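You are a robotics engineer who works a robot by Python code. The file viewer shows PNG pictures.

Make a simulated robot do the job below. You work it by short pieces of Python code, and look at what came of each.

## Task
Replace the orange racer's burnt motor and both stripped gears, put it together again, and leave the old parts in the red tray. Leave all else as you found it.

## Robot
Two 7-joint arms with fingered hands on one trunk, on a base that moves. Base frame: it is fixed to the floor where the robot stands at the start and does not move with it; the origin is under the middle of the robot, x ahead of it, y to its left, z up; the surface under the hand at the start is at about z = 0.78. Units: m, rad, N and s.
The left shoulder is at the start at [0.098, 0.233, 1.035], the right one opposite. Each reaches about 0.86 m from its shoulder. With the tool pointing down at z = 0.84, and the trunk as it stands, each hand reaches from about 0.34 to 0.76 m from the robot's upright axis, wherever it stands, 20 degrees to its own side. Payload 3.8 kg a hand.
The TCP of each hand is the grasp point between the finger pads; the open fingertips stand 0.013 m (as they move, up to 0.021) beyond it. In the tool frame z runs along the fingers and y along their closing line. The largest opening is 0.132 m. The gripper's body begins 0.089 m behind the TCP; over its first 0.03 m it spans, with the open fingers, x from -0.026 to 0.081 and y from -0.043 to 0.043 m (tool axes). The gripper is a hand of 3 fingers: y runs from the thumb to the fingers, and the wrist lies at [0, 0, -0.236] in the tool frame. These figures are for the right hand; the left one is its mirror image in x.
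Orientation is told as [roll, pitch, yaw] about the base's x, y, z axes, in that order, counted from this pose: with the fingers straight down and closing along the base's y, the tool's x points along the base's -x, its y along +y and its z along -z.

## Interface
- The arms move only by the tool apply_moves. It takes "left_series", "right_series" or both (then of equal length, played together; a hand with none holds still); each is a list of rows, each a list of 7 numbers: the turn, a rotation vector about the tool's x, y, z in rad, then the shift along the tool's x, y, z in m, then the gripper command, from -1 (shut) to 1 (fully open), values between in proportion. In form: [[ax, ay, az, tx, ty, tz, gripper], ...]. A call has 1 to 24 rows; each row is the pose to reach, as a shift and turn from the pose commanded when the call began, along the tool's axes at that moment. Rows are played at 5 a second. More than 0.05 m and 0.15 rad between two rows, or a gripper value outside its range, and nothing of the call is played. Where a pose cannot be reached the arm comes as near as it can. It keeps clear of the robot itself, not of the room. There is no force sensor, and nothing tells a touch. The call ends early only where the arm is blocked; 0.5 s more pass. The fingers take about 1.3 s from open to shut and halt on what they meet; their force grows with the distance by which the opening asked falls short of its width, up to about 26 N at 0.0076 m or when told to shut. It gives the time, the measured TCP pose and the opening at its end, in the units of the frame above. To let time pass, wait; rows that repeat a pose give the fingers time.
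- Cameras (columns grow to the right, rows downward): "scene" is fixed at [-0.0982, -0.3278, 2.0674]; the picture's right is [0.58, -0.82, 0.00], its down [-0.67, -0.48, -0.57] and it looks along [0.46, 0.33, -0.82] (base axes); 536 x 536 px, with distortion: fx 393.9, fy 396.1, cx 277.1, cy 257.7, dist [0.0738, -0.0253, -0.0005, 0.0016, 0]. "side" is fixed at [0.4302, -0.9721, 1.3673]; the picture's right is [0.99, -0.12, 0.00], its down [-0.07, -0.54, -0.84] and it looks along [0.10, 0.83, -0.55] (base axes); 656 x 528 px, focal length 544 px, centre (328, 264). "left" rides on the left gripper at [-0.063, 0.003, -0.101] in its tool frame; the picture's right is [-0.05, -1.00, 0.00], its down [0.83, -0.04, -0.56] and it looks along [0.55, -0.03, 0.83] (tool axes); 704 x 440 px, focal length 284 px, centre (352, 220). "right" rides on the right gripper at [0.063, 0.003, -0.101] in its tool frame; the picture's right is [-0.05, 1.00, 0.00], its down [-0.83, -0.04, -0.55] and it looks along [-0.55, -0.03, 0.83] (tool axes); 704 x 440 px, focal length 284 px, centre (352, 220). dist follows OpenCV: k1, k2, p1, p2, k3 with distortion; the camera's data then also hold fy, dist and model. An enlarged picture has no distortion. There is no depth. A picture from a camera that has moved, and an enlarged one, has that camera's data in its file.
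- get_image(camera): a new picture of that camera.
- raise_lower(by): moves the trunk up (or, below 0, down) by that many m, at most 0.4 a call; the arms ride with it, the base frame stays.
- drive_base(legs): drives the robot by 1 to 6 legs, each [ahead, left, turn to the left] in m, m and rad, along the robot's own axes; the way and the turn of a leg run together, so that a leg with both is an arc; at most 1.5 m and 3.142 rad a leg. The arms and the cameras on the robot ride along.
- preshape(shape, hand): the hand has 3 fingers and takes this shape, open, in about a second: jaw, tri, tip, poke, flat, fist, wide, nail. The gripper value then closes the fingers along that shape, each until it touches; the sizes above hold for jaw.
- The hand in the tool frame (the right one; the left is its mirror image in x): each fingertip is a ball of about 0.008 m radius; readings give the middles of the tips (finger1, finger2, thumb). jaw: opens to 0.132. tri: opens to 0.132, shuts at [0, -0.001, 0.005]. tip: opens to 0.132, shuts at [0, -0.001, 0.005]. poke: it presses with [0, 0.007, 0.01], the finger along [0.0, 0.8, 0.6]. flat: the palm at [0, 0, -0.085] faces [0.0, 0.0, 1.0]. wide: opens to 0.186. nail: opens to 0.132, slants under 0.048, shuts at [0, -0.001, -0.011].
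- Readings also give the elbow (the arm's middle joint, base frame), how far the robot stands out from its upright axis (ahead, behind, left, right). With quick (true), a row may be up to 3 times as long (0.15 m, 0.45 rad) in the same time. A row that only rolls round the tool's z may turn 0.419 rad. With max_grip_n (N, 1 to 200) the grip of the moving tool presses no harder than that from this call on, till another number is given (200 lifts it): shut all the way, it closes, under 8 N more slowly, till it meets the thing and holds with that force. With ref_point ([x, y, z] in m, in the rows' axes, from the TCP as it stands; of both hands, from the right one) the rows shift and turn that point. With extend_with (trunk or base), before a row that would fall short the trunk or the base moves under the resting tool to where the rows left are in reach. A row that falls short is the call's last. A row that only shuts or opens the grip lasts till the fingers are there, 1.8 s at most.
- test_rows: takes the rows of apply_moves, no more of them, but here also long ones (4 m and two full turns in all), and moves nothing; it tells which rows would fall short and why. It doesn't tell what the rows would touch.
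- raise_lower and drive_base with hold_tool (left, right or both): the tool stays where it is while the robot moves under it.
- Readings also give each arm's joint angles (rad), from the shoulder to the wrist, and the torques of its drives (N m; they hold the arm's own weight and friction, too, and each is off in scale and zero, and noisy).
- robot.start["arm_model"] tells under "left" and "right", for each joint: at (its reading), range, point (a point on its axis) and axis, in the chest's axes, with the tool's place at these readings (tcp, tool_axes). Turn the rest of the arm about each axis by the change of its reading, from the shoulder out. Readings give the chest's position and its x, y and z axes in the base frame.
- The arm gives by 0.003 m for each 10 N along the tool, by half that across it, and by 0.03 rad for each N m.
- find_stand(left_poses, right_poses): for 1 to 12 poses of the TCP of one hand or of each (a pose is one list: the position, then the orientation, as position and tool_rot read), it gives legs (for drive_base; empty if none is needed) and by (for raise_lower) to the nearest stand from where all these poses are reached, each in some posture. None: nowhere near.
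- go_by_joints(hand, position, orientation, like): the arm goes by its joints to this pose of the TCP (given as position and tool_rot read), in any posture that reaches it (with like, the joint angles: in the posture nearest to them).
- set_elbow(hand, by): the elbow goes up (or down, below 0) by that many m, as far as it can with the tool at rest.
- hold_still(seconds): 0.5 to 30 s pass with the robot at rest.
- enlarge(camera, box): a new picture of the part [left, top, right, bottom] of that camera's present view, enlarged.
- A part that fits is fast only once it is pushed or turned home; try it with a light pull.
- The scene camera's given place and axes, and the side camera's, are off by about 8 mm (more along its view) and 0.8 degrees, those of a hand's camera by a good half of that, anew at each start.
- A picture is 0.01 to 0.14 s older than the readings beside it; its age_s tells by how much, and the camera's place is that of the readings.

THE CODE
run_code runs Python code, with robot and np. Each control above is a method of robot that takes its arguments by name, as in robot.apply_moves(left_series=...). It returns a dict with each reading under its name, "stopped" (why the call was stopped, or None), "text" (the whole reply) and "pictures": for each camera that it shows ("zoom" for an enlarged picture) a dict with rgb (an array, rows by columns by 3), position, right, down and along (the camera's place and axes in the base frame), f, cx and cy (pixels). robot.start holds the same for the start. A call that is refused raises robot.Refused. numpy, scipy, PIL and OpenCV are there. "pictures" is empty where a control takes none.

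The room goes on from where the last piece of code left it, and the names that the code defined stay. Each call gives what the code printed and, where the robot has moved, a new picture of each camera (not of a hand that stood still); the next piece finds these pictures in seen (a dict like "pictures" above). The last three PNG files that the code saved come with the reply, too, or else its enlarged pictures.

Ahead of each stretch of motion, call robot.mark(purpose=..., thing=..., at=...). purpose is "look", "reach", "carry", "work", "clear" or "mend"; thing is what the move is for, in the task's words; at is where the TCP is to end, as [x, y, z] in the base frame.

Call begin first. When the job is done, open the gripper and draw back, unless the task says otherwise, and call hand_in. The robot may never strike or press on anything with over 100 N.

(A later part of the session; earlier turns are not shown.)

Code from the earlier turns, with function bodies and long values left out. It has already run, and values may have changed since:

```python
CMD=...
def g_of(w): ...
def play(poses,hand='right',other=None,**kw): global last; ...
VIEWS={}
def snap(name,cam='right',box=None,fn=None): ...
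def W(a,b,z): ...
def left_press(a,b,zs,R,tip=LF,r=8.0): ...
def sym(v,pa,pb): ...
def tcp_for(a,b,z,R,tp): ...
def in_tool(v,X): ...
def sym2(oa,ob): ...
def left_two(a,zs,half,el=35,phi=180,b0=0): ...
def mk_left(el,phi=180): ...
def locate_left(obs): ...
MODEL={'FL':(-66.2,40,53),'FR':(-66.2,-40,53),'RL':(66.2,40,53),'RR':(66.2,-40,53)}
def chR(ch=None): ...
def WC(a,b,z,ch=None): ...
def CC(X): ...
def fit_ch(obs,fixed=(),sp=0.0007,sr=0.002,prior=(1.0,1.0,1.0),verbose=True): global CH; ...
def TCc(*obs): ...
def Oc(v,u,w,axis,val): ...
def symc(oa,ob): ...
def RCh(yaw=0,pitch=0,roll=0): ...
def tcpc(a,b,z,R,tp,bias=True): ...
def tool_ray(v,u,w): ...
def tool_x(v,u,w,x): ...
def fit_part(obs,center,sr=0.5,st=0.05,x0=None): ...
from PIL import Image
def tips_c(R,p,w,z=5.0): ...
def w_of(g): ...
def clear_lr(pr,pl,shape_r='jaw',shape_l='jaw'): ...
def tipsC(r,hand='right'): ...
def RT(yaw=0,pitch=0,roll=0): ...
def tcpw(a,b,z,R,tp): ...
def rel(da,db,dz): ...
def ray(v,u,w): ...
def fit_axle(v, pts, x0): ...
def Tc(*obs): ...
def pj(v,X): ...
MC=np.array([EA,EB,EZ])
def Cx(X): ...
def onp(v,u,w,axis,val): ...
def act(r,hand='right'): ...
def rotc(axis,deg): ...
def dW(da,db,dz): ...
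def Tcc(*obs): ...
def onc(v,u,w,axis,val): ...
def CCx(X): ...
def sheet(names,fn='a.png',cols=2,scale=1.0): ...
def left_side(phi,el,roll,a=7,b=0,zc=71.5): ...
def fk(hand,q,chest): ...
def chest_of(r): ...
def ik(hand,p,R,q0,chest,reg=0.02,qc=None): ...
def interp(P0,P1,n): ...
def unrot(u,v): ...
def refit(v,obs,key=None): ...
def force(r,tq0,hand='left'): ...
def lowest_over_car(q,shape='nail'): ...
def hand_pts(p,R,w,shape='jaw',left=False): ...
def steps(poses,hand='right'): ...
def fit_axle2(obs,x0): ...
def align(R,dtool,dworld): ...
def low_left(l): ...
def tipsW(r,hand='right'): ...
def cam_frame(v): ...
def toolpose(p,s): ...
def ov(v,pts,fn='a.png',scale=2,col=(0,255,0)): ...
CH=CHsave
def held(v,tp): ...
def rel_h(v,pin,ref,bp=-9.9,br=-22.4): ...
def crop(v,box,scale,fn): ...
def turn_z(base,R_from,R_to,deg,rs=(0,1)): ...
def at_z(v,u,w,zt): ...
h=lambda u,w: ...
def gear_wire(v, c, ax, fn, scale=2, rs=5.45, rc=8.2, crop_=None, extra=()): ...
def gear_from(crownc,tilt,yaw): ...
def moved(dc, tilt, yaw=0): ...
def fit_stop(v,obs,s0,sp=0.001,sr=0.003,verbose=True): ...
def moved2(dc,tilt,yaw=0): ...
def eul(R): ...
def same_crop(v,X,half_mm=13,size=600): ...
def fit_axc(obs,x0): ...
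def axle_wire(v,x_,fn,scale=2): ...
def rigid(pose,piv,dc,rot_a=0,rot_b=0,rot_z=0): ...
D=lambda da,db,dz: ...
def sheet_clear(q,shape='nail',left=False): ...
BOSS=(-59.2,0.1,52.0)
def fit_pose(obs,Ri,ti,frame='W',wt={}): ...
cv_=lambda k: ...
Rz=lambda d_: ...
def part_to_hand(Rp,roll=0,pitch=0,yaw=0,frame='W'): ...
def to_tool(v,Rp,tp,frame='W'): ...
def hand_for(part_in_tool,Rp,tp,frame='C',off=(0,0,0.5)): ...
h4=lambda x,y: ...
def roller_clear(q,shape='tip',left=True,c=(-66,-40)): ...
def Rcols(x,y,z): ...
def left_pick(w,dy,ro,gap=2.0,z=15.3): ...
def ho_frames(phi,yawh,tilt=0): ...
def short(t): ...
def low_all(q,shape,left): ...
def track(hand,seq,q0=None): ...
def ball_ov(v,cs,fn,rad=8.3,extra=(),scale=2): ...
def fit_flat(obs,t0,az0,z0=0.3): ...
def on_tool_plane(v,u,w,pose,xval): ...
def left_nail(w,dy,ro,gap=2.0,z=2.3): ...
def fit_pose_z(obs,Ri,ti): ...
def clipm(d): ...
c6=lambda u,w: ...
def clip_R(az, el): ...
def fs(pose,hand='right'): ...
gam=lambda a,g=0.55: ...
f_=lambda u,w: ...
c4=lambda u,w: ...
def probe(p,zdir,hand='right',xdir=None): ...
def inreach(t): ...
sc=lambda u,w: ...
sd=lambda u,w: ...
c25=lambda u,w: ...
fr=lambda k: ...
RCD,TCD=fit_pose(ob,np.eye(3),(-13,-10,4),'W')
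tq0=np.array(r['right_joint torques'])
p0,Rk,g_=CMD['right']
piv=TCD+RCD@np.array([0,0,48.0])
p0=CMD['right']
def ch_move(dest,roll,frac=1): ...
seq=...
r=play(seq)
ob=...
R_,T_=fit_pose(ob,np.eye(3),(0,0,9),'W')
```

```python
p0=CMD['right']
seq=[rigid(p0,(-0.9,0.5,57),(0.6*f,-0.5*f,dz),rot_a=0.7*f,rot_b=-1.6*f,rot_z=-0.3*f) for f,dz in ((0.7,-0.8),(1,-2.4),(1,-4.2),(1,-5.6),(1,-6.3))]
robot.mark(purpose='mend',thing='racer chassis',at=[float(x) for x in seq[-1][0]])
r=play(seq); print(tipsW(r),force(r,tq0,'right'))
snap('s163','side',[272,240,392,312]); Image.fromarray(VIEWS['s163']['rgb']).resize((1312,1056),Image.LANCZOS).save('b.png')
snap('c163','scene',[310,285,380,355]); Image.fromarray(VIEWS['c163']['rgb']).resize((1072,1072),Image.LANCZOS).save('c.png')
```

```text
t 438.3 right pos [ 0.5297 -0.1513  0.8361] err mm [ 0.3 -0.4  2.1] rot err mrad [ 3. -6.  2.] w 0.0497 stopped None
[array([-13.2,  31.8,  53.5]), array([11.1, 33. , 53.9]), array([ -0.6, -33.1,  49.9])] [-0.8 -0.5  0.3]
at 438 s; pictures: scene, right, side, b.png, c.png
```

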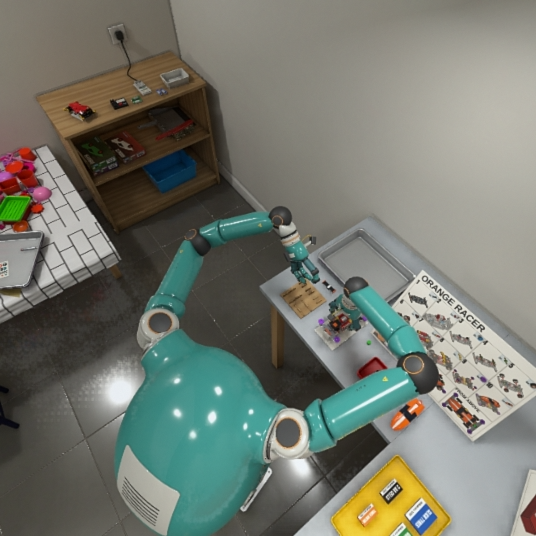

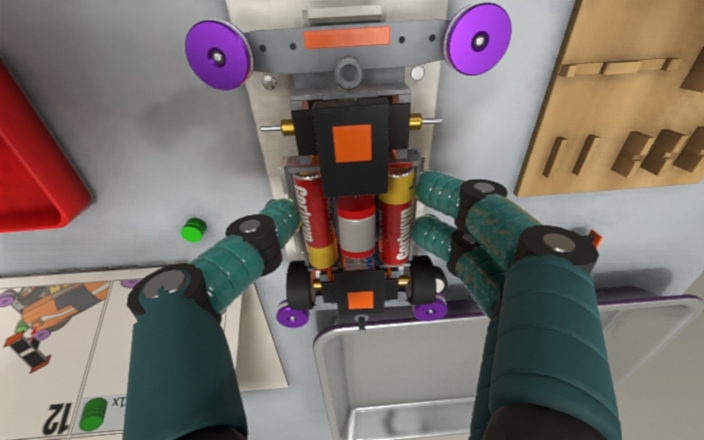

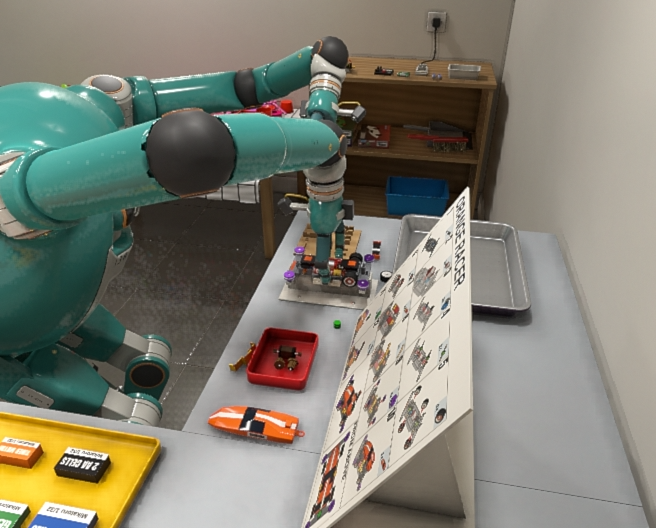

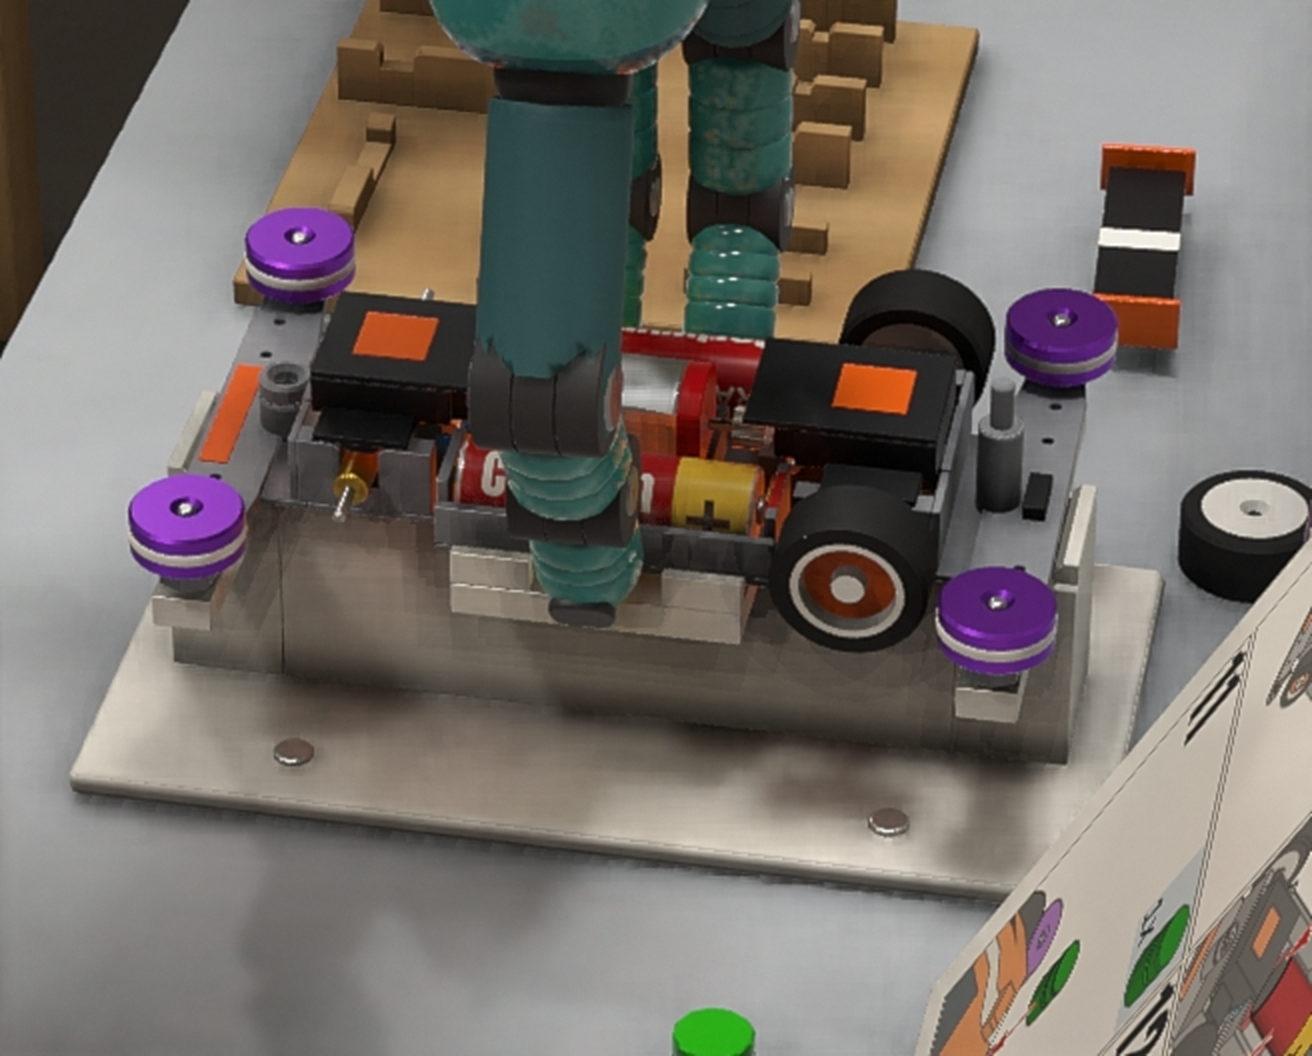

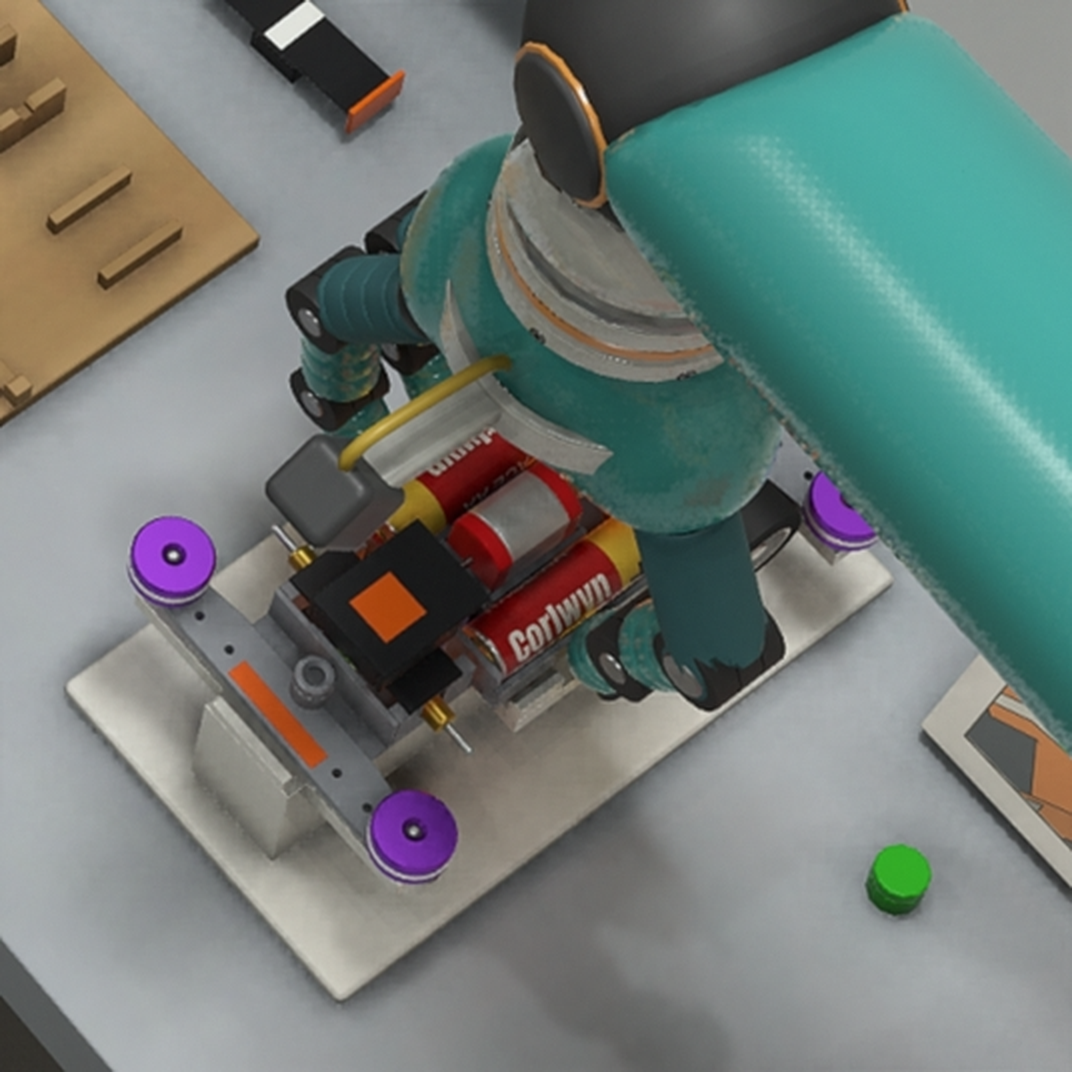

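```python
ob=[('s163',MODEL['FR'],*h(186,508)),('s163',MODEL['FL'],*h(299,236)),('s163',MODEL['RR'],*h(996,602)),('s163',MODEL['RL'],*h(1061,319)),('s163',BOSS,*h(285,376)),
 ('c163',MODEL['FR'],*h(413,830)),('c163',MODEL['FL'],*h(173,555)),('c163',BOSS,*h(313,675))]
R_,T_=fit_pose(ob,np.eye(3),(0,0,4),'W'); print(T_+R_@np.array([0,-26.3,40]),T_+R_@np.array([70,0,40]),T_+R_@np.array([-70,0,40]))
p0,Rk,g_=CMD['right']
robot.mark(purpose='mend',thing='racer chassis',at=[float(x) for x in p0])
r=play([(p0+dW(0,0,0.8),Rk,g_of(0.054)),(p0+dW(0,0,2),Rk,g_of(0.062))])
snap('s164','side',[272,240,392,312]); ov('s164',[WC(*MODEL[k]) for k in ('FL','FR','RL','RR')]+[WC(*BOSS),WC(61,0,66.8)],'b.png')
snap('r164','right',[172,0,532,225]); ov('r164',[WC(*MODEL[k]) for k in ('FL','FR')]+[WC(*BOSS),WC(-67,18,43.3),WC(-67,-18,43.3)],'a.png')
```

```text
t [-0.33  2.68  4.3 ] zyx [0.1 0.5 3. ] res [-1. -0. -0. -0.  0.  0.  0. -0. -0.  0. -0. -0.  0.  0.  0. -0.]
[  0.0649 -25.6502  42.8859] [70.0351  0.719  43.6108] [-69.959    0.5104  44.8772]
t 439.4 right pos [ 0.5294 -0.1507  0.8364] err mm [-0.   0.2  0.4] rot err mrad [ 2. -2.  4.] w 0.0614 stopped None
at 439 s; pictures: scene, right, side, b.png, a.png
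```

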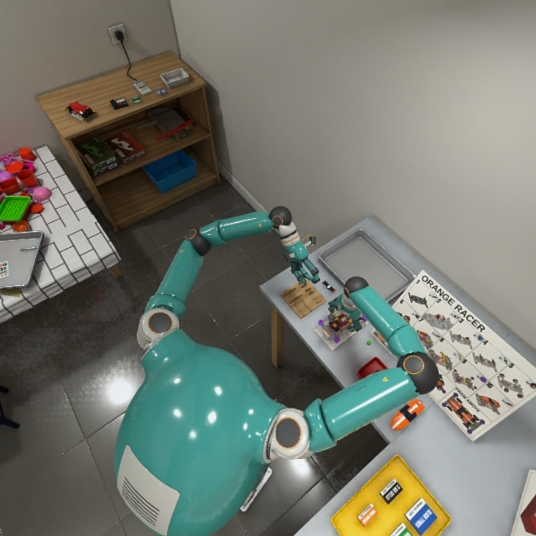

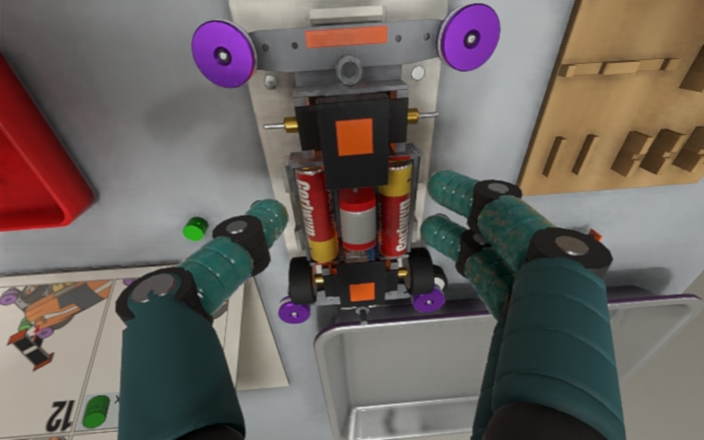

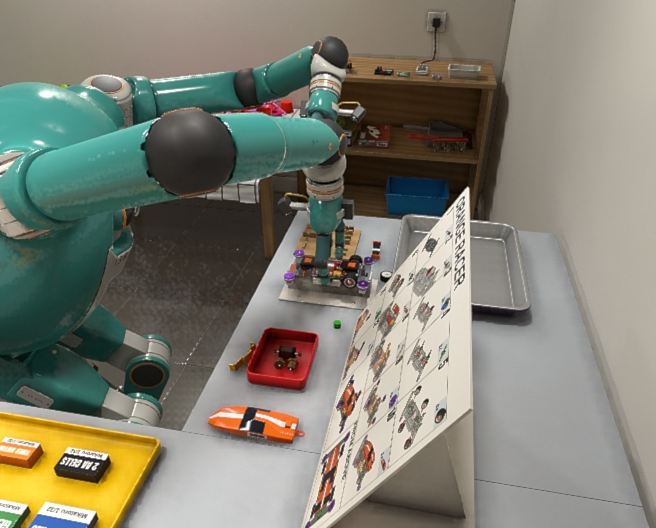

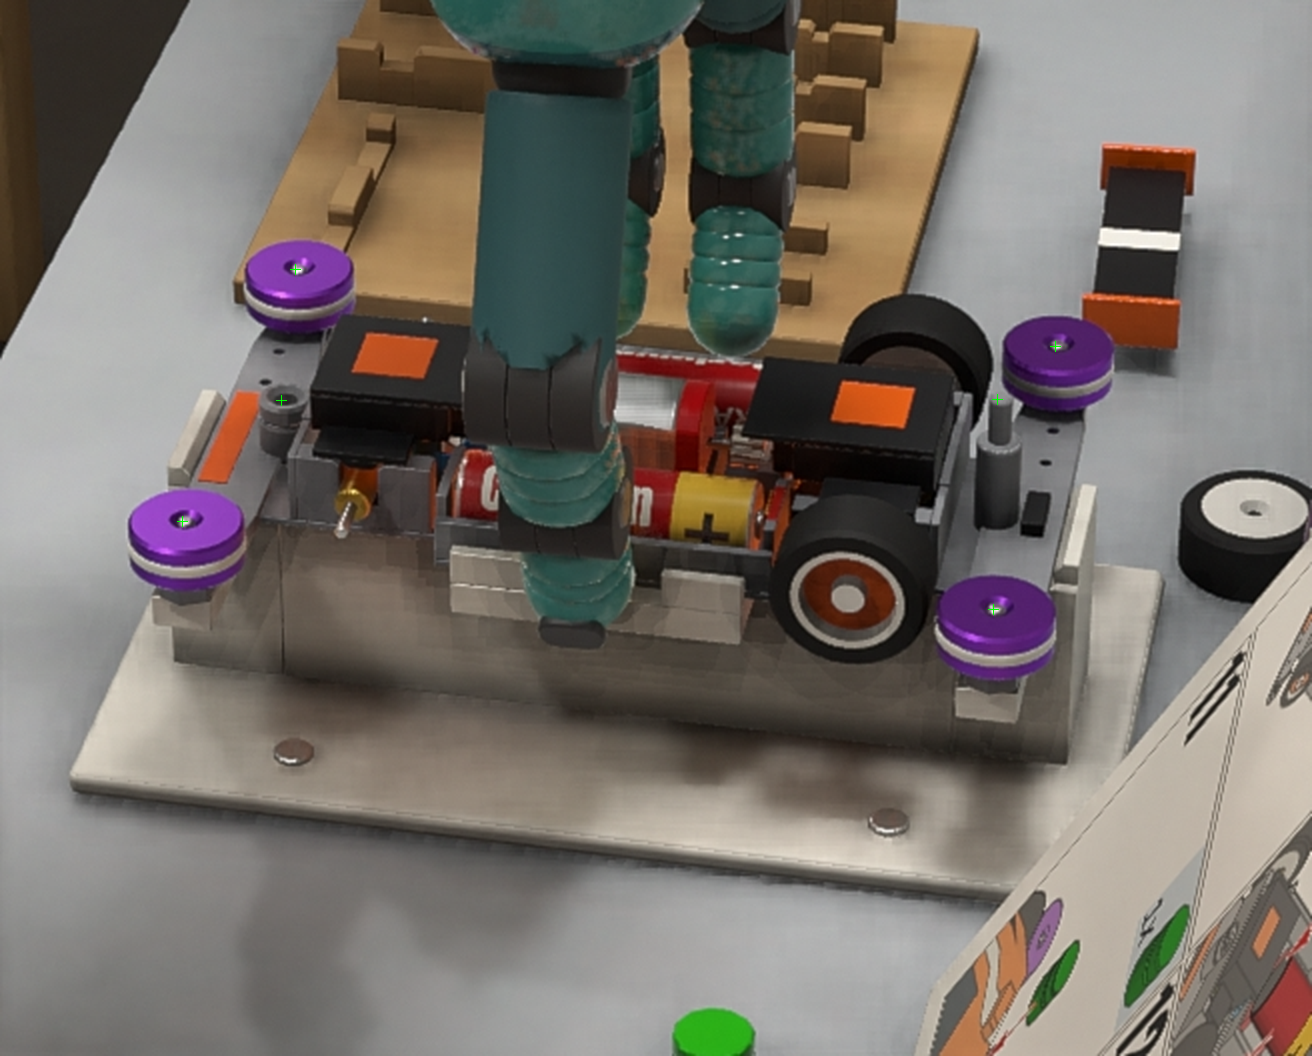

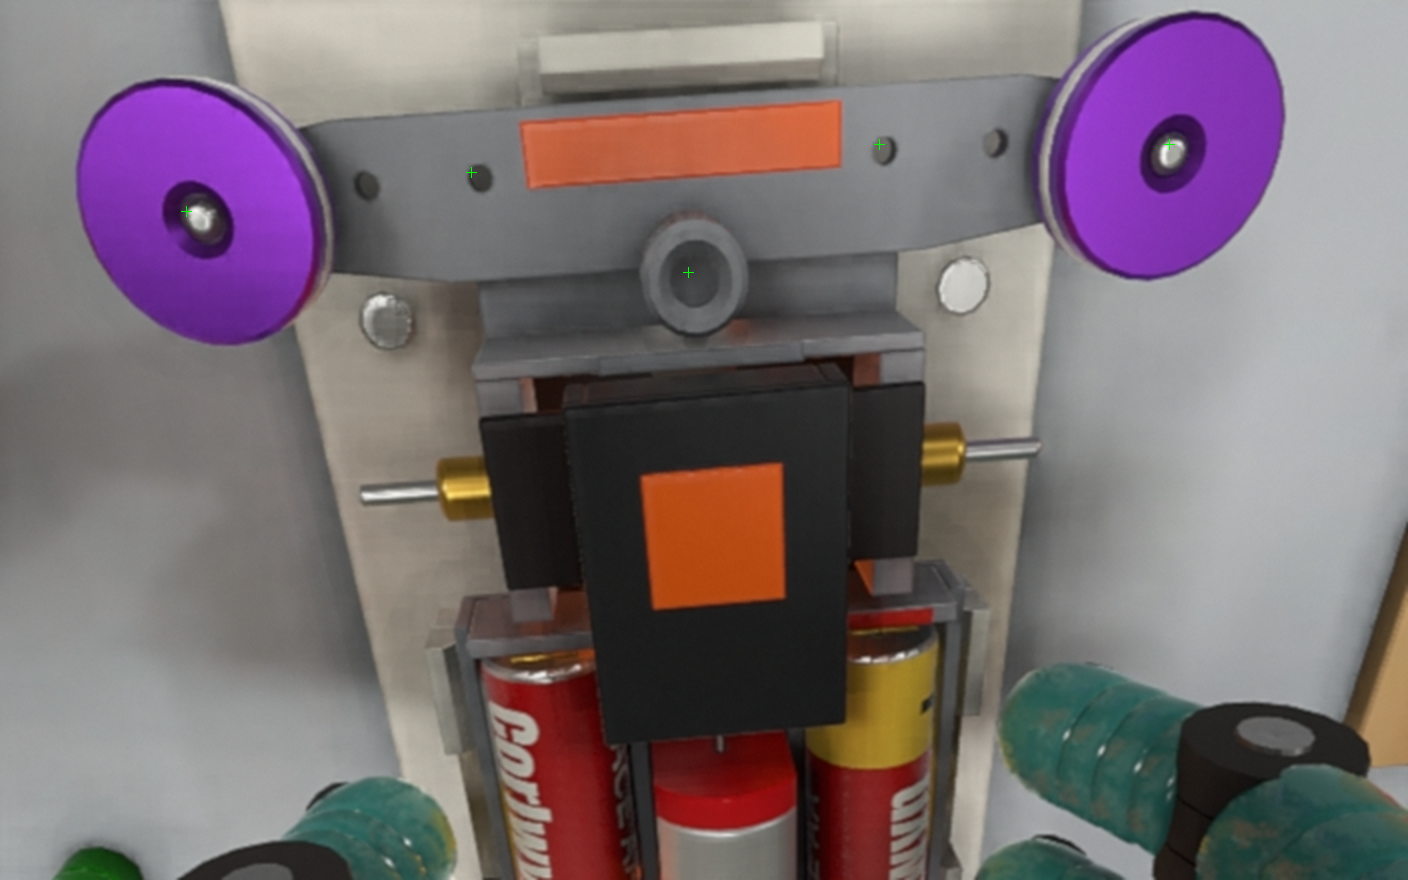

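```python
obs=[('r164','FR',*h(201,217)),('r164','FL',*h(1171,154)),('r164',(-67,-18,43.3),*h(480,177)),('r164',(-67,18,43.3),*h(884,150)),('r164',tuple(BOSS),*h(694,274)),
('s164','FR',*h(186,520)),('s164','FL',*h(299,268)),('s164','RR',*h(996,608)),('s164','RL',*h(1058,344))]
fit_ch(obs,prior=(1,1,1))
print('axle tips',Tcc(('r164',*h(362,495)),('s164',*h(341,533))),Tcc(('r164',*h(1040,447)),('s164',*h(425,320))),'bushing ends',onc('r164',*h(438,491),2,49.6),onc('r164',*h(965,451),2,49.6))
snap('s164w','side',[368,250,418,300]); Image.fromarray(VIEWS['s164w']['rgb']).resize((VIEWS['s164w']['rgb'].shape[1]*2,VIEWS['s164w']['rgb'].shape[0]*2),Image.LANCZOS).save('a.png')
ov('c158',[W(a_,b_,z_) for a_ in (112,116) for b_ in (40,60,80) for z_ in (25,)],'b.png')
ov('r159',[W(a_,b_,z_) for a_ in (112,116) for b_ in (40,60,80) for z_ in (25,)],'c.png')
ov('r1full',[W(a_,b_,z_) for a_ in (112,) for b_ in (0,40,80) for z_ in (25,)],'c.png')
```

```text
chassis [-0.09  0.6   0.12] res [-1. -1. -0. -1.  0.  0.  0.  0.  1.  1. -0. -0. -0. -0. -0. -0.  0.  0.]
  right rot mrad [-0.1  0.3  0.4] shift [-0.1   0.01  0.88]
axle tips (array([-42. , -33.2,  49.1]), [0.06, 0.06]) (array([-42.2,  33. ,  49.6]), [0.25, 0.25]) bushing ends [-41.9 -25.7  49.6] [-42.1  25.7  49.6]
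at 439 s; pictures: a.png, b.png, c.png
```

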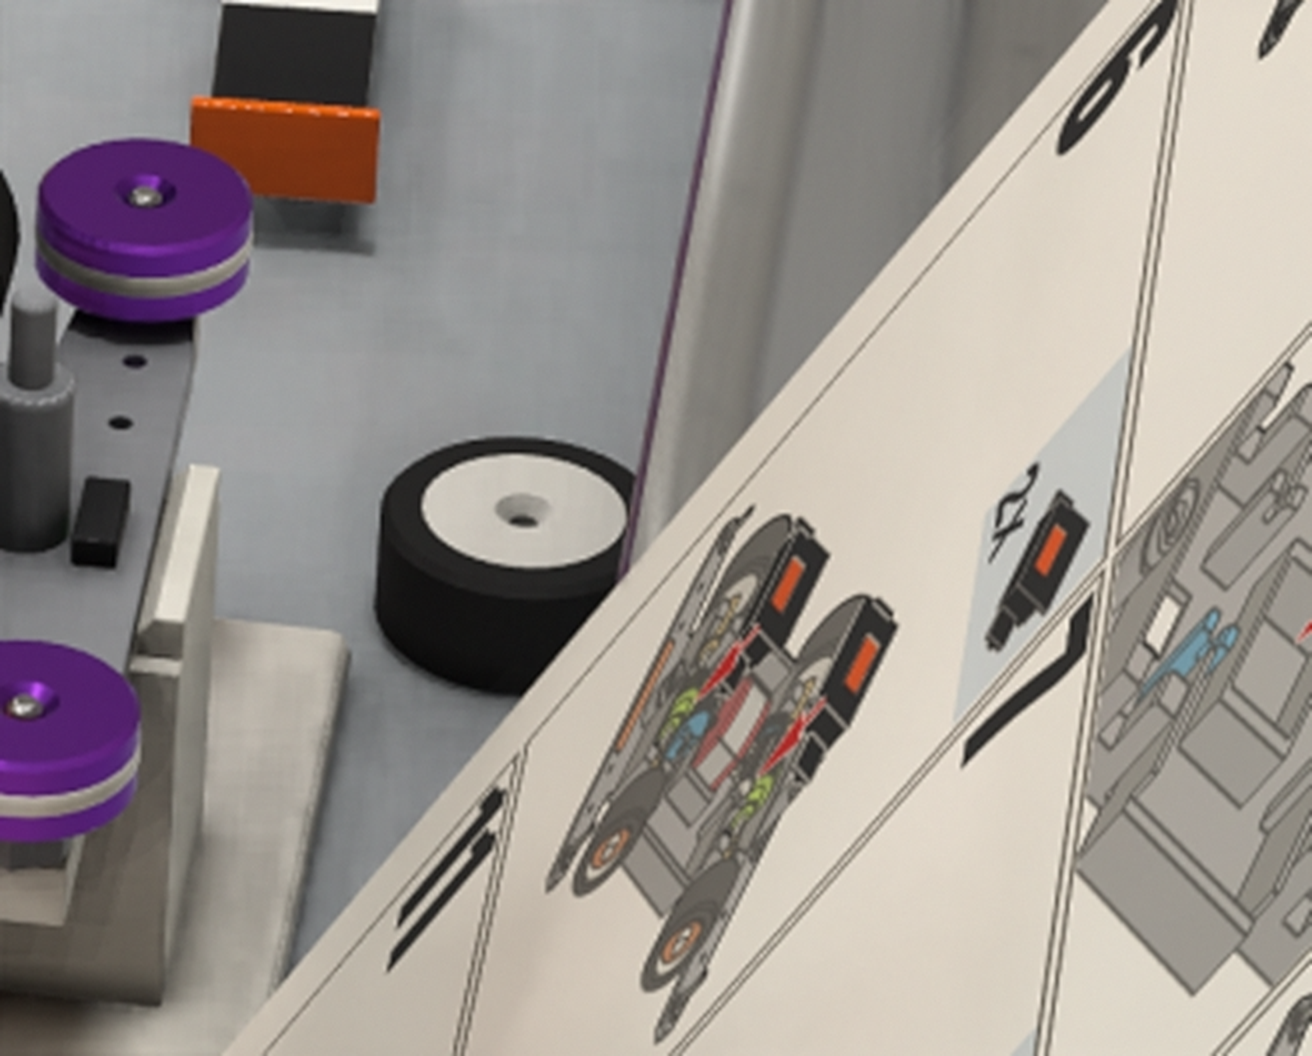

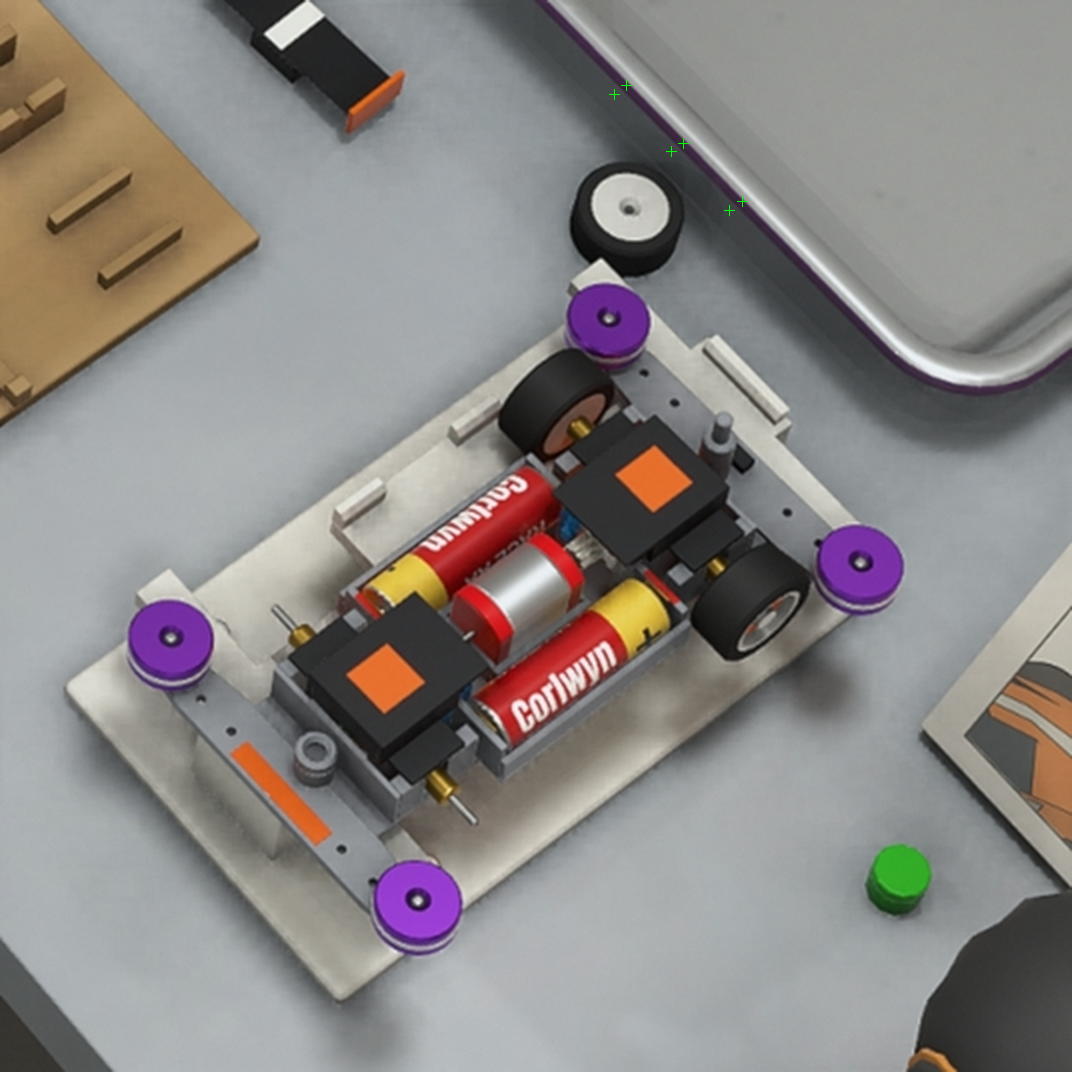

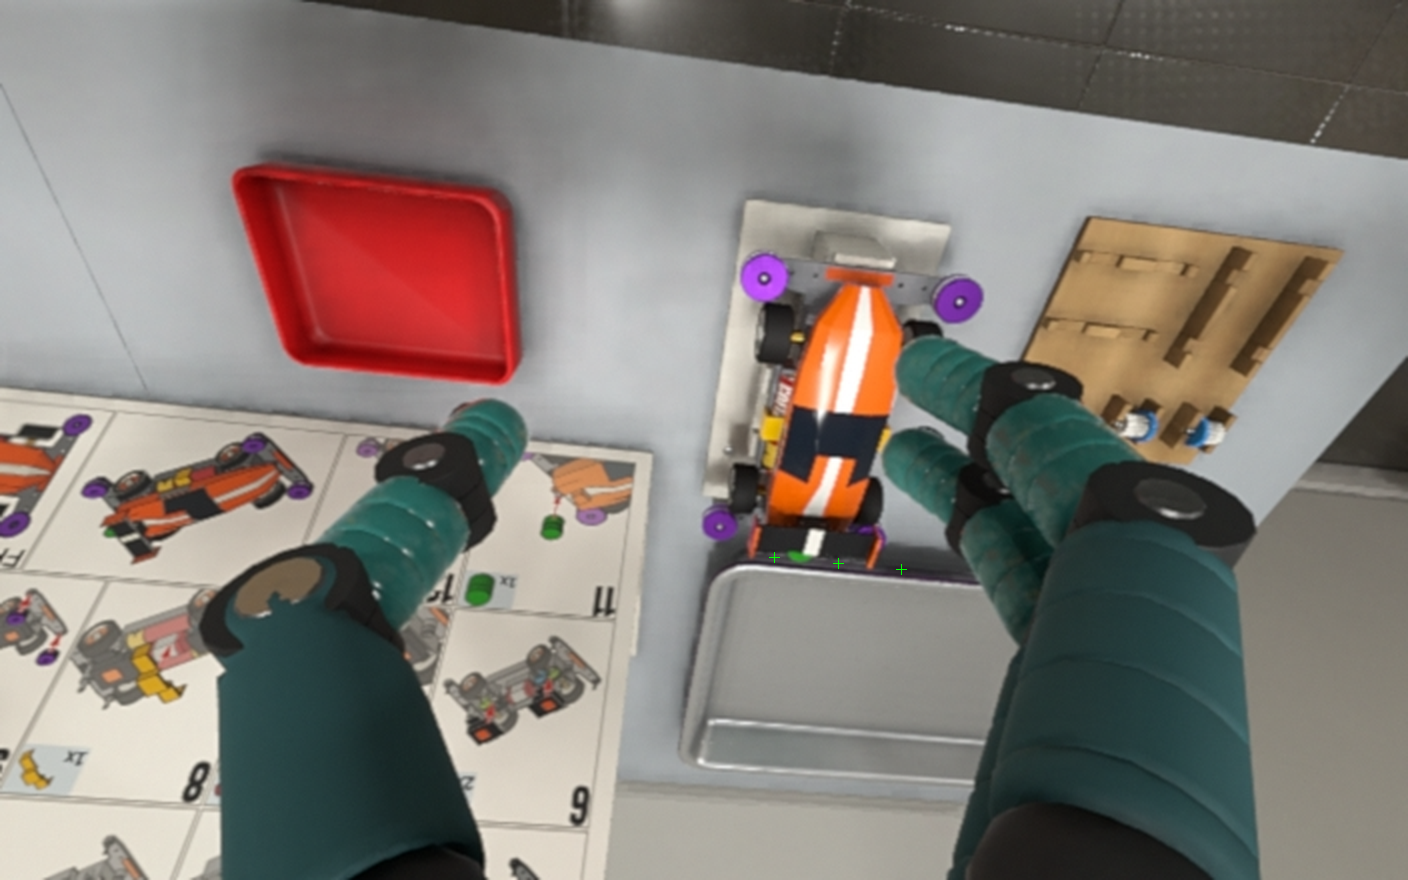

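```python
for z_ in (20,25,30,35,40):
    print(z_,onp('s164w',*h(622,560),2,z_),onp('s164w',*h(668,290),2,z_),onp('s164w',*h(724,0),2,z_),'|',onp('c158',*h(540,0),2,z_),onp('c158',*h(700,165),2,z_),onp('c158',*h(870,335),2,z_))
print('wheel',Tc(('s164w',*h(524,510)),('c158',*h(630,207))))
for z_ in (12.3,): print('white disc',onp('s164w',*h(421,508),2,z_),onp('s164w',*h(627,513),2,z_),'chamfer',onp('s164w',*h(495,510),2,z_),onp('s164w',*h(552,511),2,z_),'tire',onp('s164w',*h(379,520),2,11.3),onp('s164w',*h(375,600),2,1))
print('bottom',onp('s164w',*h(500,691),2,0.5))
snap('r164b','right',[400,255,480,325],'a.png')
```

```text
20 [110.   40.7  20. ] [110.1  86.1  20. ] [110.7 138.9  20. ] | [118.5 112.3  20. ] [117.5  54.9  20. ] [117.4  -2.8  20. ]
25 [110.4  33.2  25. ] [110.4  78.2  25. ] [111.1 130.5  25. ] | [115.9 110.4  25. ] [114.9  53.3  25. ] [114.8  -4.2  25. ]
30 [110.8  25.7  30. ] [110.8  70.3  30. ] [111.4 122.1  30. ] | [113.2 108.6  30. ] [112.2  51.6  30. ] [112.2  -5.6  30. ]
35 [111.1  18.2  35. ] [111.2  62.4  35. ] [111.8 113.8  35. ] | [110.6 106.7  35. ] [109.6  50.   35. ] [109.6  -7.   35. ]
40 [111.5  10.7  40. ] [111.5  54.5  40. ] [112.2 105.4  40. ] | [108.  104.8  40. ] [107.   48.3  40. ] [107.   -8.5  40. ]
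wheel (array([100.1,  59.1,  12.1]), [0.13, 0.13])
white disc [90.8 57.2 12.3] [109.2  60.   12.3] chamfer [97.4 58.2 12.3] [102.5  59.   12.3] tire [87.1 56.  11.3] [87.1 58.4  1. ]
bottom [99.7 46.6  0.5]
at 439 s; pictures: a.png
```

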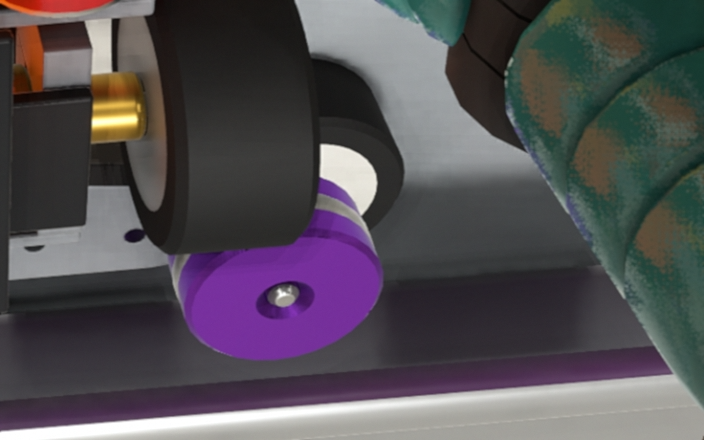

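```python
print('deck front corner bottom',Tc(('s162',*h(451,611)),('c162',*h(517,727))),'lip top',Tc(('s162',*h(451,553)),('c162',*h(507,700))))
print('crossbar end',Tc(('s158',*h(153,598)),('c158',*h(412,870))), onp('s158',*h(153,598),1,-45),onp('s158',*h(211,603),1,-45),onp('s158',*h(211,628),1,-45))
print('+b crossbar end',onp('c158',*h(136,590),2,37),onp('c158',*h(169,569),2,37),'+b lips',onp('c158',*h(337,516),2,45.5),onp('c158',*h(384,486),2,45.5))
print('central wall foot',onp('s158',*h(285,671),2,3),onp('s158',*h(950,750),2,3),onp('s158',*h(175,660),2,3))
print('rack corners',onp('c158',*h(259,240),2,3),onp('s158',*h(235,283),2,3),onp('s158',*h(978,30),2,3))
print('rack posts',onp('s158',*h(305,283),2,3),onp('s158',*h(478,302),2,3),onp('s158',*h(685,292),2,3),onp('s158',*h(725,178),2,3),onp('s158',*h(339,97),2,3))
for n,(u,w),aa in (('post1',(305,262),None),('post2',(685,268),None),('post3',(725,125),None),('post4',(339,50),None)): pass
print(onp('s158',*h(305,262),1,onp('s158',*h(305,283),2,3)[1]),onp('s158',*h(685,268),1,onp('s158',*h(685,292),2,3)[1]),onp('s158',*h(725,125),1,onp('s158',*h(725,178),2,3)[1]),onp('s158',*h(339,50),1,onp('s158',*h(339,97),2,3)[1]))
pt,Rt_=toolpose(VIEWS['r162'],np.zeros(6))
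for n,a_,b_ in (('knuckle pin',(611,368),(688,658)),('joint2 pin',(626,470),(612,652))):
    X_=Tc(('s162',*h(*a_)),('c162',*h(*b_))); print(n,X_,np.round(Rt_.T@(W(*X_[0])-pt)*1000,1))
```

```text
deck front corner bottom (array([-23.7, -31.1,  35.5]), [0.69, 0.69]) lip top (array([-24.5, -27.2,  44.1]), [0.56, 0.56])
crossbar end (array([-69. , -45. ,  42.3]), [1.99, 1.99]) [-70.7 -45.   40.8] [-61. -45.  41.] [-61.2 -45.   36.1]
+b crossbar end [-69.5  45.7  37. ] [-60.1  45.2  37. ] +b lips [-24.5  29.5  45.5] [-11.   28.7  45.5]
central wall foot [-58.4  -9.1   3. ] [ 56.2 -10.    3. ] [-77.7  -9.5   3. ]
rack corners [ 27.4 109.5   3. ] [-97.4 112.5   3. ] [ 26.6 236.8   3. ]
rack posts [-84.5 115.    3. ] [-51.  114.6   3. ] [-13.5 125.6   3. ] [-13.5 168.7   3. ] [-94.2 185.2   3. ]
[-84.3 115.    7.7] [-13.6 125.6   8.3] [-13.6 168.7  14.9] [-94.  185.2  13.7]
knuckle pin (array([  0.1, -52.1,  93.2]), [7.35, 7.35]) [ -1.7 -50.1 -35.9]
joint2 pin (array([  0.1, -33.9,  63.4]), [6.19, 6.19]) [ -1.7 -33.6  -5.1]
at 439 s; pictures: none, as the robot has not moved
```

```python
def dbox(P,lo,hi): return np.linalg.norm(np.maximum(np.maximum(np.array(lo)-P,P-np.array(hi)),0),axis=1)
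def dcylz(P,c,r_,z0,z1): return np.hypot(np.maximum(np.hypot(P[:,0]-c[0],P[:,1]-c[1])-r_,0),np.maximum(np.maximum(P[:,2]-z1,z0-P[:,2]),0))
def dcylb(P,c,r_,b0,b1): return np.hypot(np.maximum(np.hypot(P[:,0]-c[0],P[:,2]-c[1])-r_,0),np.maximum(np.maximum(P[:,1]-b1,b0-P[:,1]),0))
def obst(P):
    Q=np.array([CCx(W(*x)) for x in P]) if False else P-np.array([CH[0],CH[1],0]); A=Q.copy(); A[:,1]=np.abs(A[:,1])
    o={'table':P[:,2].copy(),'plate':dbox(P,(-87,-45,0),(87,45,3)),'deck':dbox(P,(-24.3,-30.3,35),(24.3,30.3,46)),'xbar':np.minimum(dbox(P,(-71,-45.5,35),(-61,45.5,40)),dbox(P,(61,-45.5,35),(71,45.5,40))),
     'wall':dbox(P,(-78,-10,0),(78,10,46)),'roller':np.minimum(dcylz(A,(-66.2,40),10,44,53),dcylz(A,(66.2,40),10,44,53)),'bumper':dbox(A,(-72,0,40),(-60,44,44)),'bay':np.minimum(dbox(A,(-55,0,40),(-28,20,56.3)),dbox(A,(28,0,40),(55,20,56.3))),
     'cover':dbox(A,(-52,0,40),(52,12,62.7)),'batt':dbox(A,(-28,0,40),(28,26.3,55)),'rwheel':dcylb(A,(42,49.5),13,25.7,38),'post':dcylz(A,(61,0),4,40,67),
     'rack':dbox(P,(-98,109,0),(28,240,16)),'wing':dbox(P,(58,105,0),(78,165,20)),'redtray':dbox(P,(-78,-262,0),(13,-155,24)),'cap':dcylz(P,(32,-102),6,0,11),
     'mtray':np.minimum(dbox(P,(111,-40,27),(400,300,36)),dbox(P,(118,-40,0),(400,300,36)))}
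    return o
def hpts(p,R,w,left,free=0,over=0,shape='tip'):
    Pn,rn=hand_pts(p,R,w,shape,left); rn=rn.astype(float)
    for k in (0,15,30): rn[k]=8.0; rn[k+1]=8.7
    if free:
        k=0 if free>0 else 15; yv=MC@R[:,1]
        for i in range(15): Pn[k+i]-=yv*over*(1-i/15.)
    return Pn,rn
def clear_env(q,left,free=0,over=0,shape='tip',skip=()):
    Pn,rn=hpts(q[0],q[1],w_of(q[2]),left,free,over,shape); o=obst(Pn)
    res={k:round(float((v-rn).min()),1) for k,v in o.items() if k not in skip}
    return sorted(res.items(),key=lambda kv:kv[1])[:3]
def pinch_pose(c,u,wdir,pin,sep=39.4):
    """c: pinch centre (table mm); u: from thumb to finger; wdir: towards the wrist; pin=+1: finger at tool +x pinches"""
    u=np.array(u,float); z=-np.array(wdir,float); x=np.cross(u,z); psi=np.arcsin(12.2/sep)*pin
    y=np.cos(psi)*u-np.sin(psi)*x; x=np.cross(y,z); R=Rcols(x,y,z)
    return W(*c)-R@np.array([6.1*pin,-0.5,4.5])/1000,R,np.sqrt(sep**2-12.2**2)-17
def mount_pose(s,th,ph,thumb_top,pin,b_in,ax=9.5):
    th,ph=np.radians([th,ph]); u=np.array([np.cos(th),0,-np.sin(th)]); v1=np.array([np.sin(th),0,np.cos(th)])
    wd=np.cos(ph)*v1+np.sin(ph)*np.array([0,s,0]); c=Cx(WC(-42.1,s*(b_in+ax),49.5))
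    return pinch_pose(c,u if thumb_top else -u,wd,pin)
res=[]
for th in (35,42,50,58,66):
  for ph in (25,35,45,55,65):
    for tt in (1,0):
      for pin in (1,-1):
        p_,R_,w_=mount_pose(1,th,ph,tt,pin,27.5)
        c1=clear_env((p_,R_,g_of(w_/1000)),True,-pin,8); c2=clear_env((p_,R_,g_of((w_+9)/1000)),True)
        m=min(c1+c2,key=lambda kv:kv[1]); res.append((m[1],th,ph,tt,pin,m[0],c1[:2],c2[:2],np.round(MC@R_[:,0],2)))
res.sort(key=lambda x:-x[0])
for x in res[:16]: print(x)
```

```text
(3.7, 66, 25, 1, -1, 'deck', [('deck', 3.7), ('roller', 5.5)], [('deck', 6.2), ('rack', 8.9)], array([-0.49,  0.86,  0.12]))
(2.8, 58, 35, 1, -1, 'deck', [('deck', 2.8), ('roller', 4.0)], [('deck', 4.1), ('rack', 5.5)], array([-0.63,  0.78, -0.03]))
(2.3, 66, 35, 1, -1, 'rack', [('roller', 2.6), ('deck', 4.5)], [('rack', 2.3), ('deck', 6.6)], array([-0.62,  0.78,  0.06]))
(2.2, 58, 25, 1, -1, 'deck', [('deck', 2.2), ('roller', 4.7)], [('deck', 4.1), ('roller', 8.2)], array([-0.5 ,  0.86,  0.05]))
(1.2, 66, 25, 0, 1, 'deck', [('deck', 1.2), ('roller', 2.7)], [('deck', 1.9), ('roller', 4.6)], array([ 0.24, -0.86,  0.45]))
(1.0, 50, 25, 1, -1, 'deck', [('deck', 1.0), ('roller', 2.7)], [('deck', 2.0), ('roller', 6.1)], array([-0.51,  0.86, -0.02]))
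(1.0, 50, 35, 1, -1, 'deck', [('deck', 1.0), ('roller', 2.7)], [('deck', 1.9), ('roller', 6.3)], array([-0.62,  0.78, -0.11]))
(0.9, 50, 45, 1, -1, 'deck', [('deck', 0.9), ('roller', 2.7)], [('deck', 1.8), ('rack', 2.7)], array([-0.71,  0.67, -0.19]))
(0.8, 50, 65, 0, -1, 'deck', [('deck', 0.8), ('batt', 2.4)], [('deck', 1.2), ('rack', 3.0)], array([ 0.86, -0.4 ,  0.32]))
(0.7, 50, 55, 0, -1, 'bay', [('bay', 0.7), ('deck', 0.9)], [('deck', 1.3), ('batt', 6.0)], array([ 0.8 , -0.55,  0.26]))
(0.1, 58, 25, 0, 1, 'deck', [('deck', 0.4), ('roller', 2.7)], [('deck', 0.1), ('rwheel', 2.5)], array([ 0.18, -0.86,  0.48]))
(-0.1, 42, 25, 1, -1, 'deck', [('deck', -0.1), ('roller', 0.6)], [('deck', 0.6), ('roller', 3.9)], array([-0.5 ,  0.86, -0.09]))
(-0.2, 42, 35, 1, -1, 'deck', [('deck', -0.2), ('roller', 0.6)], [('deck', 0.5), ('roller', 4.1)], array([-0.6 ,  0.78, -0.2 ]))
(-0.2, 42, 55, 0, -1, 'deck', [('deck', -0.2), ('roller', 1.5)], [('deck', -0.2), ('batt', 4.8)], array([ 0.75, -0.55,  0.37]))
(-0.3, 42, 45, 1, -1, 'deck', [('deck', -0.3), ('roller', 0.6)], [('deck', 0.3), ('roller', 4.2)], array([-0.68,  0.67, -0.29]))
(-0.4, 42, 55, 1, -1, 'rack', [('deck', -0.3), ('roller', 0.6)], [('rack', -0.4), ('deck', 0.1)], array([-0.75,  0.55, -0.37]))
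at 439 s; pictures: none, as the robot has not moved
```

```python
def mount_pose(s,th,ph,thumb_top,pin,b_in,ax=9.5,tilt=0):
    th,ph,tl=np.radians([th,ph,tilt]); u0=np.array([np.cos(th),0,-np.sin(th)]); v1=np.array([np.sin(th),0,np.cos(th)]); bo=np.array([0,s,0.])
    u=np.cos(tl)*u0+np.sin(tl)*bo; v2=np.cos(tl)*bo-np.sin(tl)*u0
    wd=np.cos(ph)*v1+np.sin(ph)*v2; c=Cx(WC(-42.1,s*(b_in+ax),49.5))
    return pinch_pose(c,u if thumb_top else -u,wd,pin,39.4/np.cos(tl))
res=[]
for th in range(30,151,10):
  for ph in range(50,161,10):
    for tilt,ax in ((0,9.5),(10,7.3)):
     for tt in (1,0):
      for pin in (1,-1):
        p_,R_,w_=mount_pose(1,th,ph,tt,pin,28,ax,tilt)
        c1=clear_env((p_,R_,g_of(w_/1000)),True,-pin,6)
        if c1[0][1]<-2: continue
        c2=clear_env((p_,R_,g_of((w_+8)/1000)),True)
        m=min(c1+c2,key=lambda kv:kv[1]); res.append((m[1],th,ph,tilt,tt,pin,c1[:2],c2[:2],np.round(-MC@R_[:,2],2)))
res.sort(key=lambda x:-x[0])
for x in res[:25]: print(x)
```

```text
(2.1, 50, 70, 10, 0, -1, [('deck', 2.1), ('batt', 3.7)], [('deck', 2.8), ('rack', 3.3)], array([0.16, 0.93, 0.34]))
(1.9, 50, 50, 10, 1, -1, [('xbar', 1.9), ('deck', 2.3)], [('deck', 3.6), ('rack', 4.9)], array([0.41, 0.75, 0.52]))
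(1.3, 50, 60, 0, 0, -1, [('deck', 1.3), ('roller', 3.5)], [('deck', 1.5), ('batt', 6.0)], array([0.38, 0.87, 0.32]))
(1.2, 50, 60, 10, 0, -1, [('bay', 1.2), ('deck', 2.1)], [('deck', 3.0), ('cover', 5.5)], array([0.29, 0.85, 0.44]))
(1.2, 100, 150, 10, 1, 1, [('xbar', 1.2), ('table', 4.0)], [('rack', 1.4), ('table', 2.8)], array([-0.84,  0.49,  0.24]))
(1.1, 50, 50, 0, 0, -1, [('bay', 1.1), ('deck', 1.3)], [('deck', 1.6), ('batt', 6.1)], array([0.49, 0.77, 0.41]))
(1.0, 40, 60, 10, 0, -1, [('deck', 1.0), ('roller', 1.2)], [('deck', 1.6), ('roller', 4.2)], array([0.21, 0.85, 0.48]))
(0.9, 40, 70, 10, 0, -1, [('deck', 0.9), ('roller', 1.3)], [('deck', 1.5), ('roller', 4.4)], array([0.09, 0.93, 0.37]))
(0.9, 40, 80, 10, 0, -1, [('deck', 0.9), ('roller', 1.4)], [('deck', 1.3), ('rack', 1.8)], array([-0.02,  0.97,  0.24]))
(0.9, 40, 90, 10, 1, 1, [('deck', 0.9), ('roller', 1.3)], [('deck', 1.2), ('roller', 2.3)], array([-0.13,  0.98,  0.11]))
(0.8, 50, 90, 10, 1, 1, [('rack', 1.3), ('deck', 2.0)], [('rack', 0.8), ('deck', 1.7)], array([-0.11,  0.98,  0.13]))
(0.8, 60, 60, 0, 0, -1, [('batt', 1.3), ('rack', 1.5)], [('rack', 0.8), ('deck', 4.2)], array([0.43, 0.87, 0.25]))
(0.6, 100, 120, 10, 0, -1, [('rack', 1.2), ('xbar', 1.6)], [('rack', 0.6), ('xbar', 3.2)], array([-0.47,  0.85,  0.23]))
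(0.5, 40, 50, 10, 1, -1, [('roller', 0.5), ('deck', 1.1)], [('deck', 2.2), ('roller', 3.3)], array([0.31, 0.75, 0.58]))
(0.5, 40, 60, 10, 1, -1, [('roller', 0.5), ('deck', 1.1)], [('rack', 1.5), ('deck', 2.0)], array([0.21, 0.85, 0.48]))
(0.5, 100, 130, 10, 0, -1, [('xbar', 0.5), ('bumper', 4.3)], [('xbar', 2.4), ('table', 3.7)], array([-0.61,  0.75,  0.24]))
(0.4, 100, 160, 10, 1, 1, [('xbar', 0.4), ('table', 3.6)], [('table', 2.4), ('xbar', 3.3)], array([-0.92,  0.34,  0.22]))
(0.3, 40, 50, 10, 0, -1, [('bay', 0.3), ('cover', 0.3)], [('deck', 1.8), ('cover', 2.5)], array([0.31, 0.75, 0.58]))
(0.3, 60, 70, 10, 0, -1, [('batt', 1.1), ('rack', 1.2)], [('rack', 0.3), ('deck', 5.2)], array([0.21, 0.93, 0.31]))
(-0.0, 40, 50, 0, 1, -1, [('deck', -0.0), ('roller', 0.1)], [('deck', 0.3), ('roller', 3.3)], array([0.41, 0.77, 0.49]))
(0.0, 40, 50, 0, 0, -1, [('deck', 0.0), ('roller', 0.9)], [('deck', 0.1), ('roller', 4.1)], array([0.41, 0.77, 0.49]))
(-0.0, 60, 50, 10, 1, -1, [('xbar', -0.0), ('bumper', 0.3)], [('rack', 0.6), ('xbar', 5.9)], array([0.49, 0.75, 0.44]))
(-0.1, 40, 60, 0, 0, -1, [('deck', -0.0), ('roller', 1.0)], [('deck', -0.1), ('roller', 4.2)], array([0.32, 0.87, 0.38]))
(-0.3, 40, 70, 0, 0, -1, [('deck', -0.0), ('roller', 1.0)], [('deck', -0.3), ('roller', 4.4)], array([0.22, 0.94, 0.26]))
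(-0.3, 100, 140, 10, 0, -1, [('xbar', -0.3), ('bumper', 3.8)], [('xbar', 2.0), ('table', 3.4)], array([-0.74,  0.63,  0.24]))
at 439 s; pictures: none, as the robot has not moved
```

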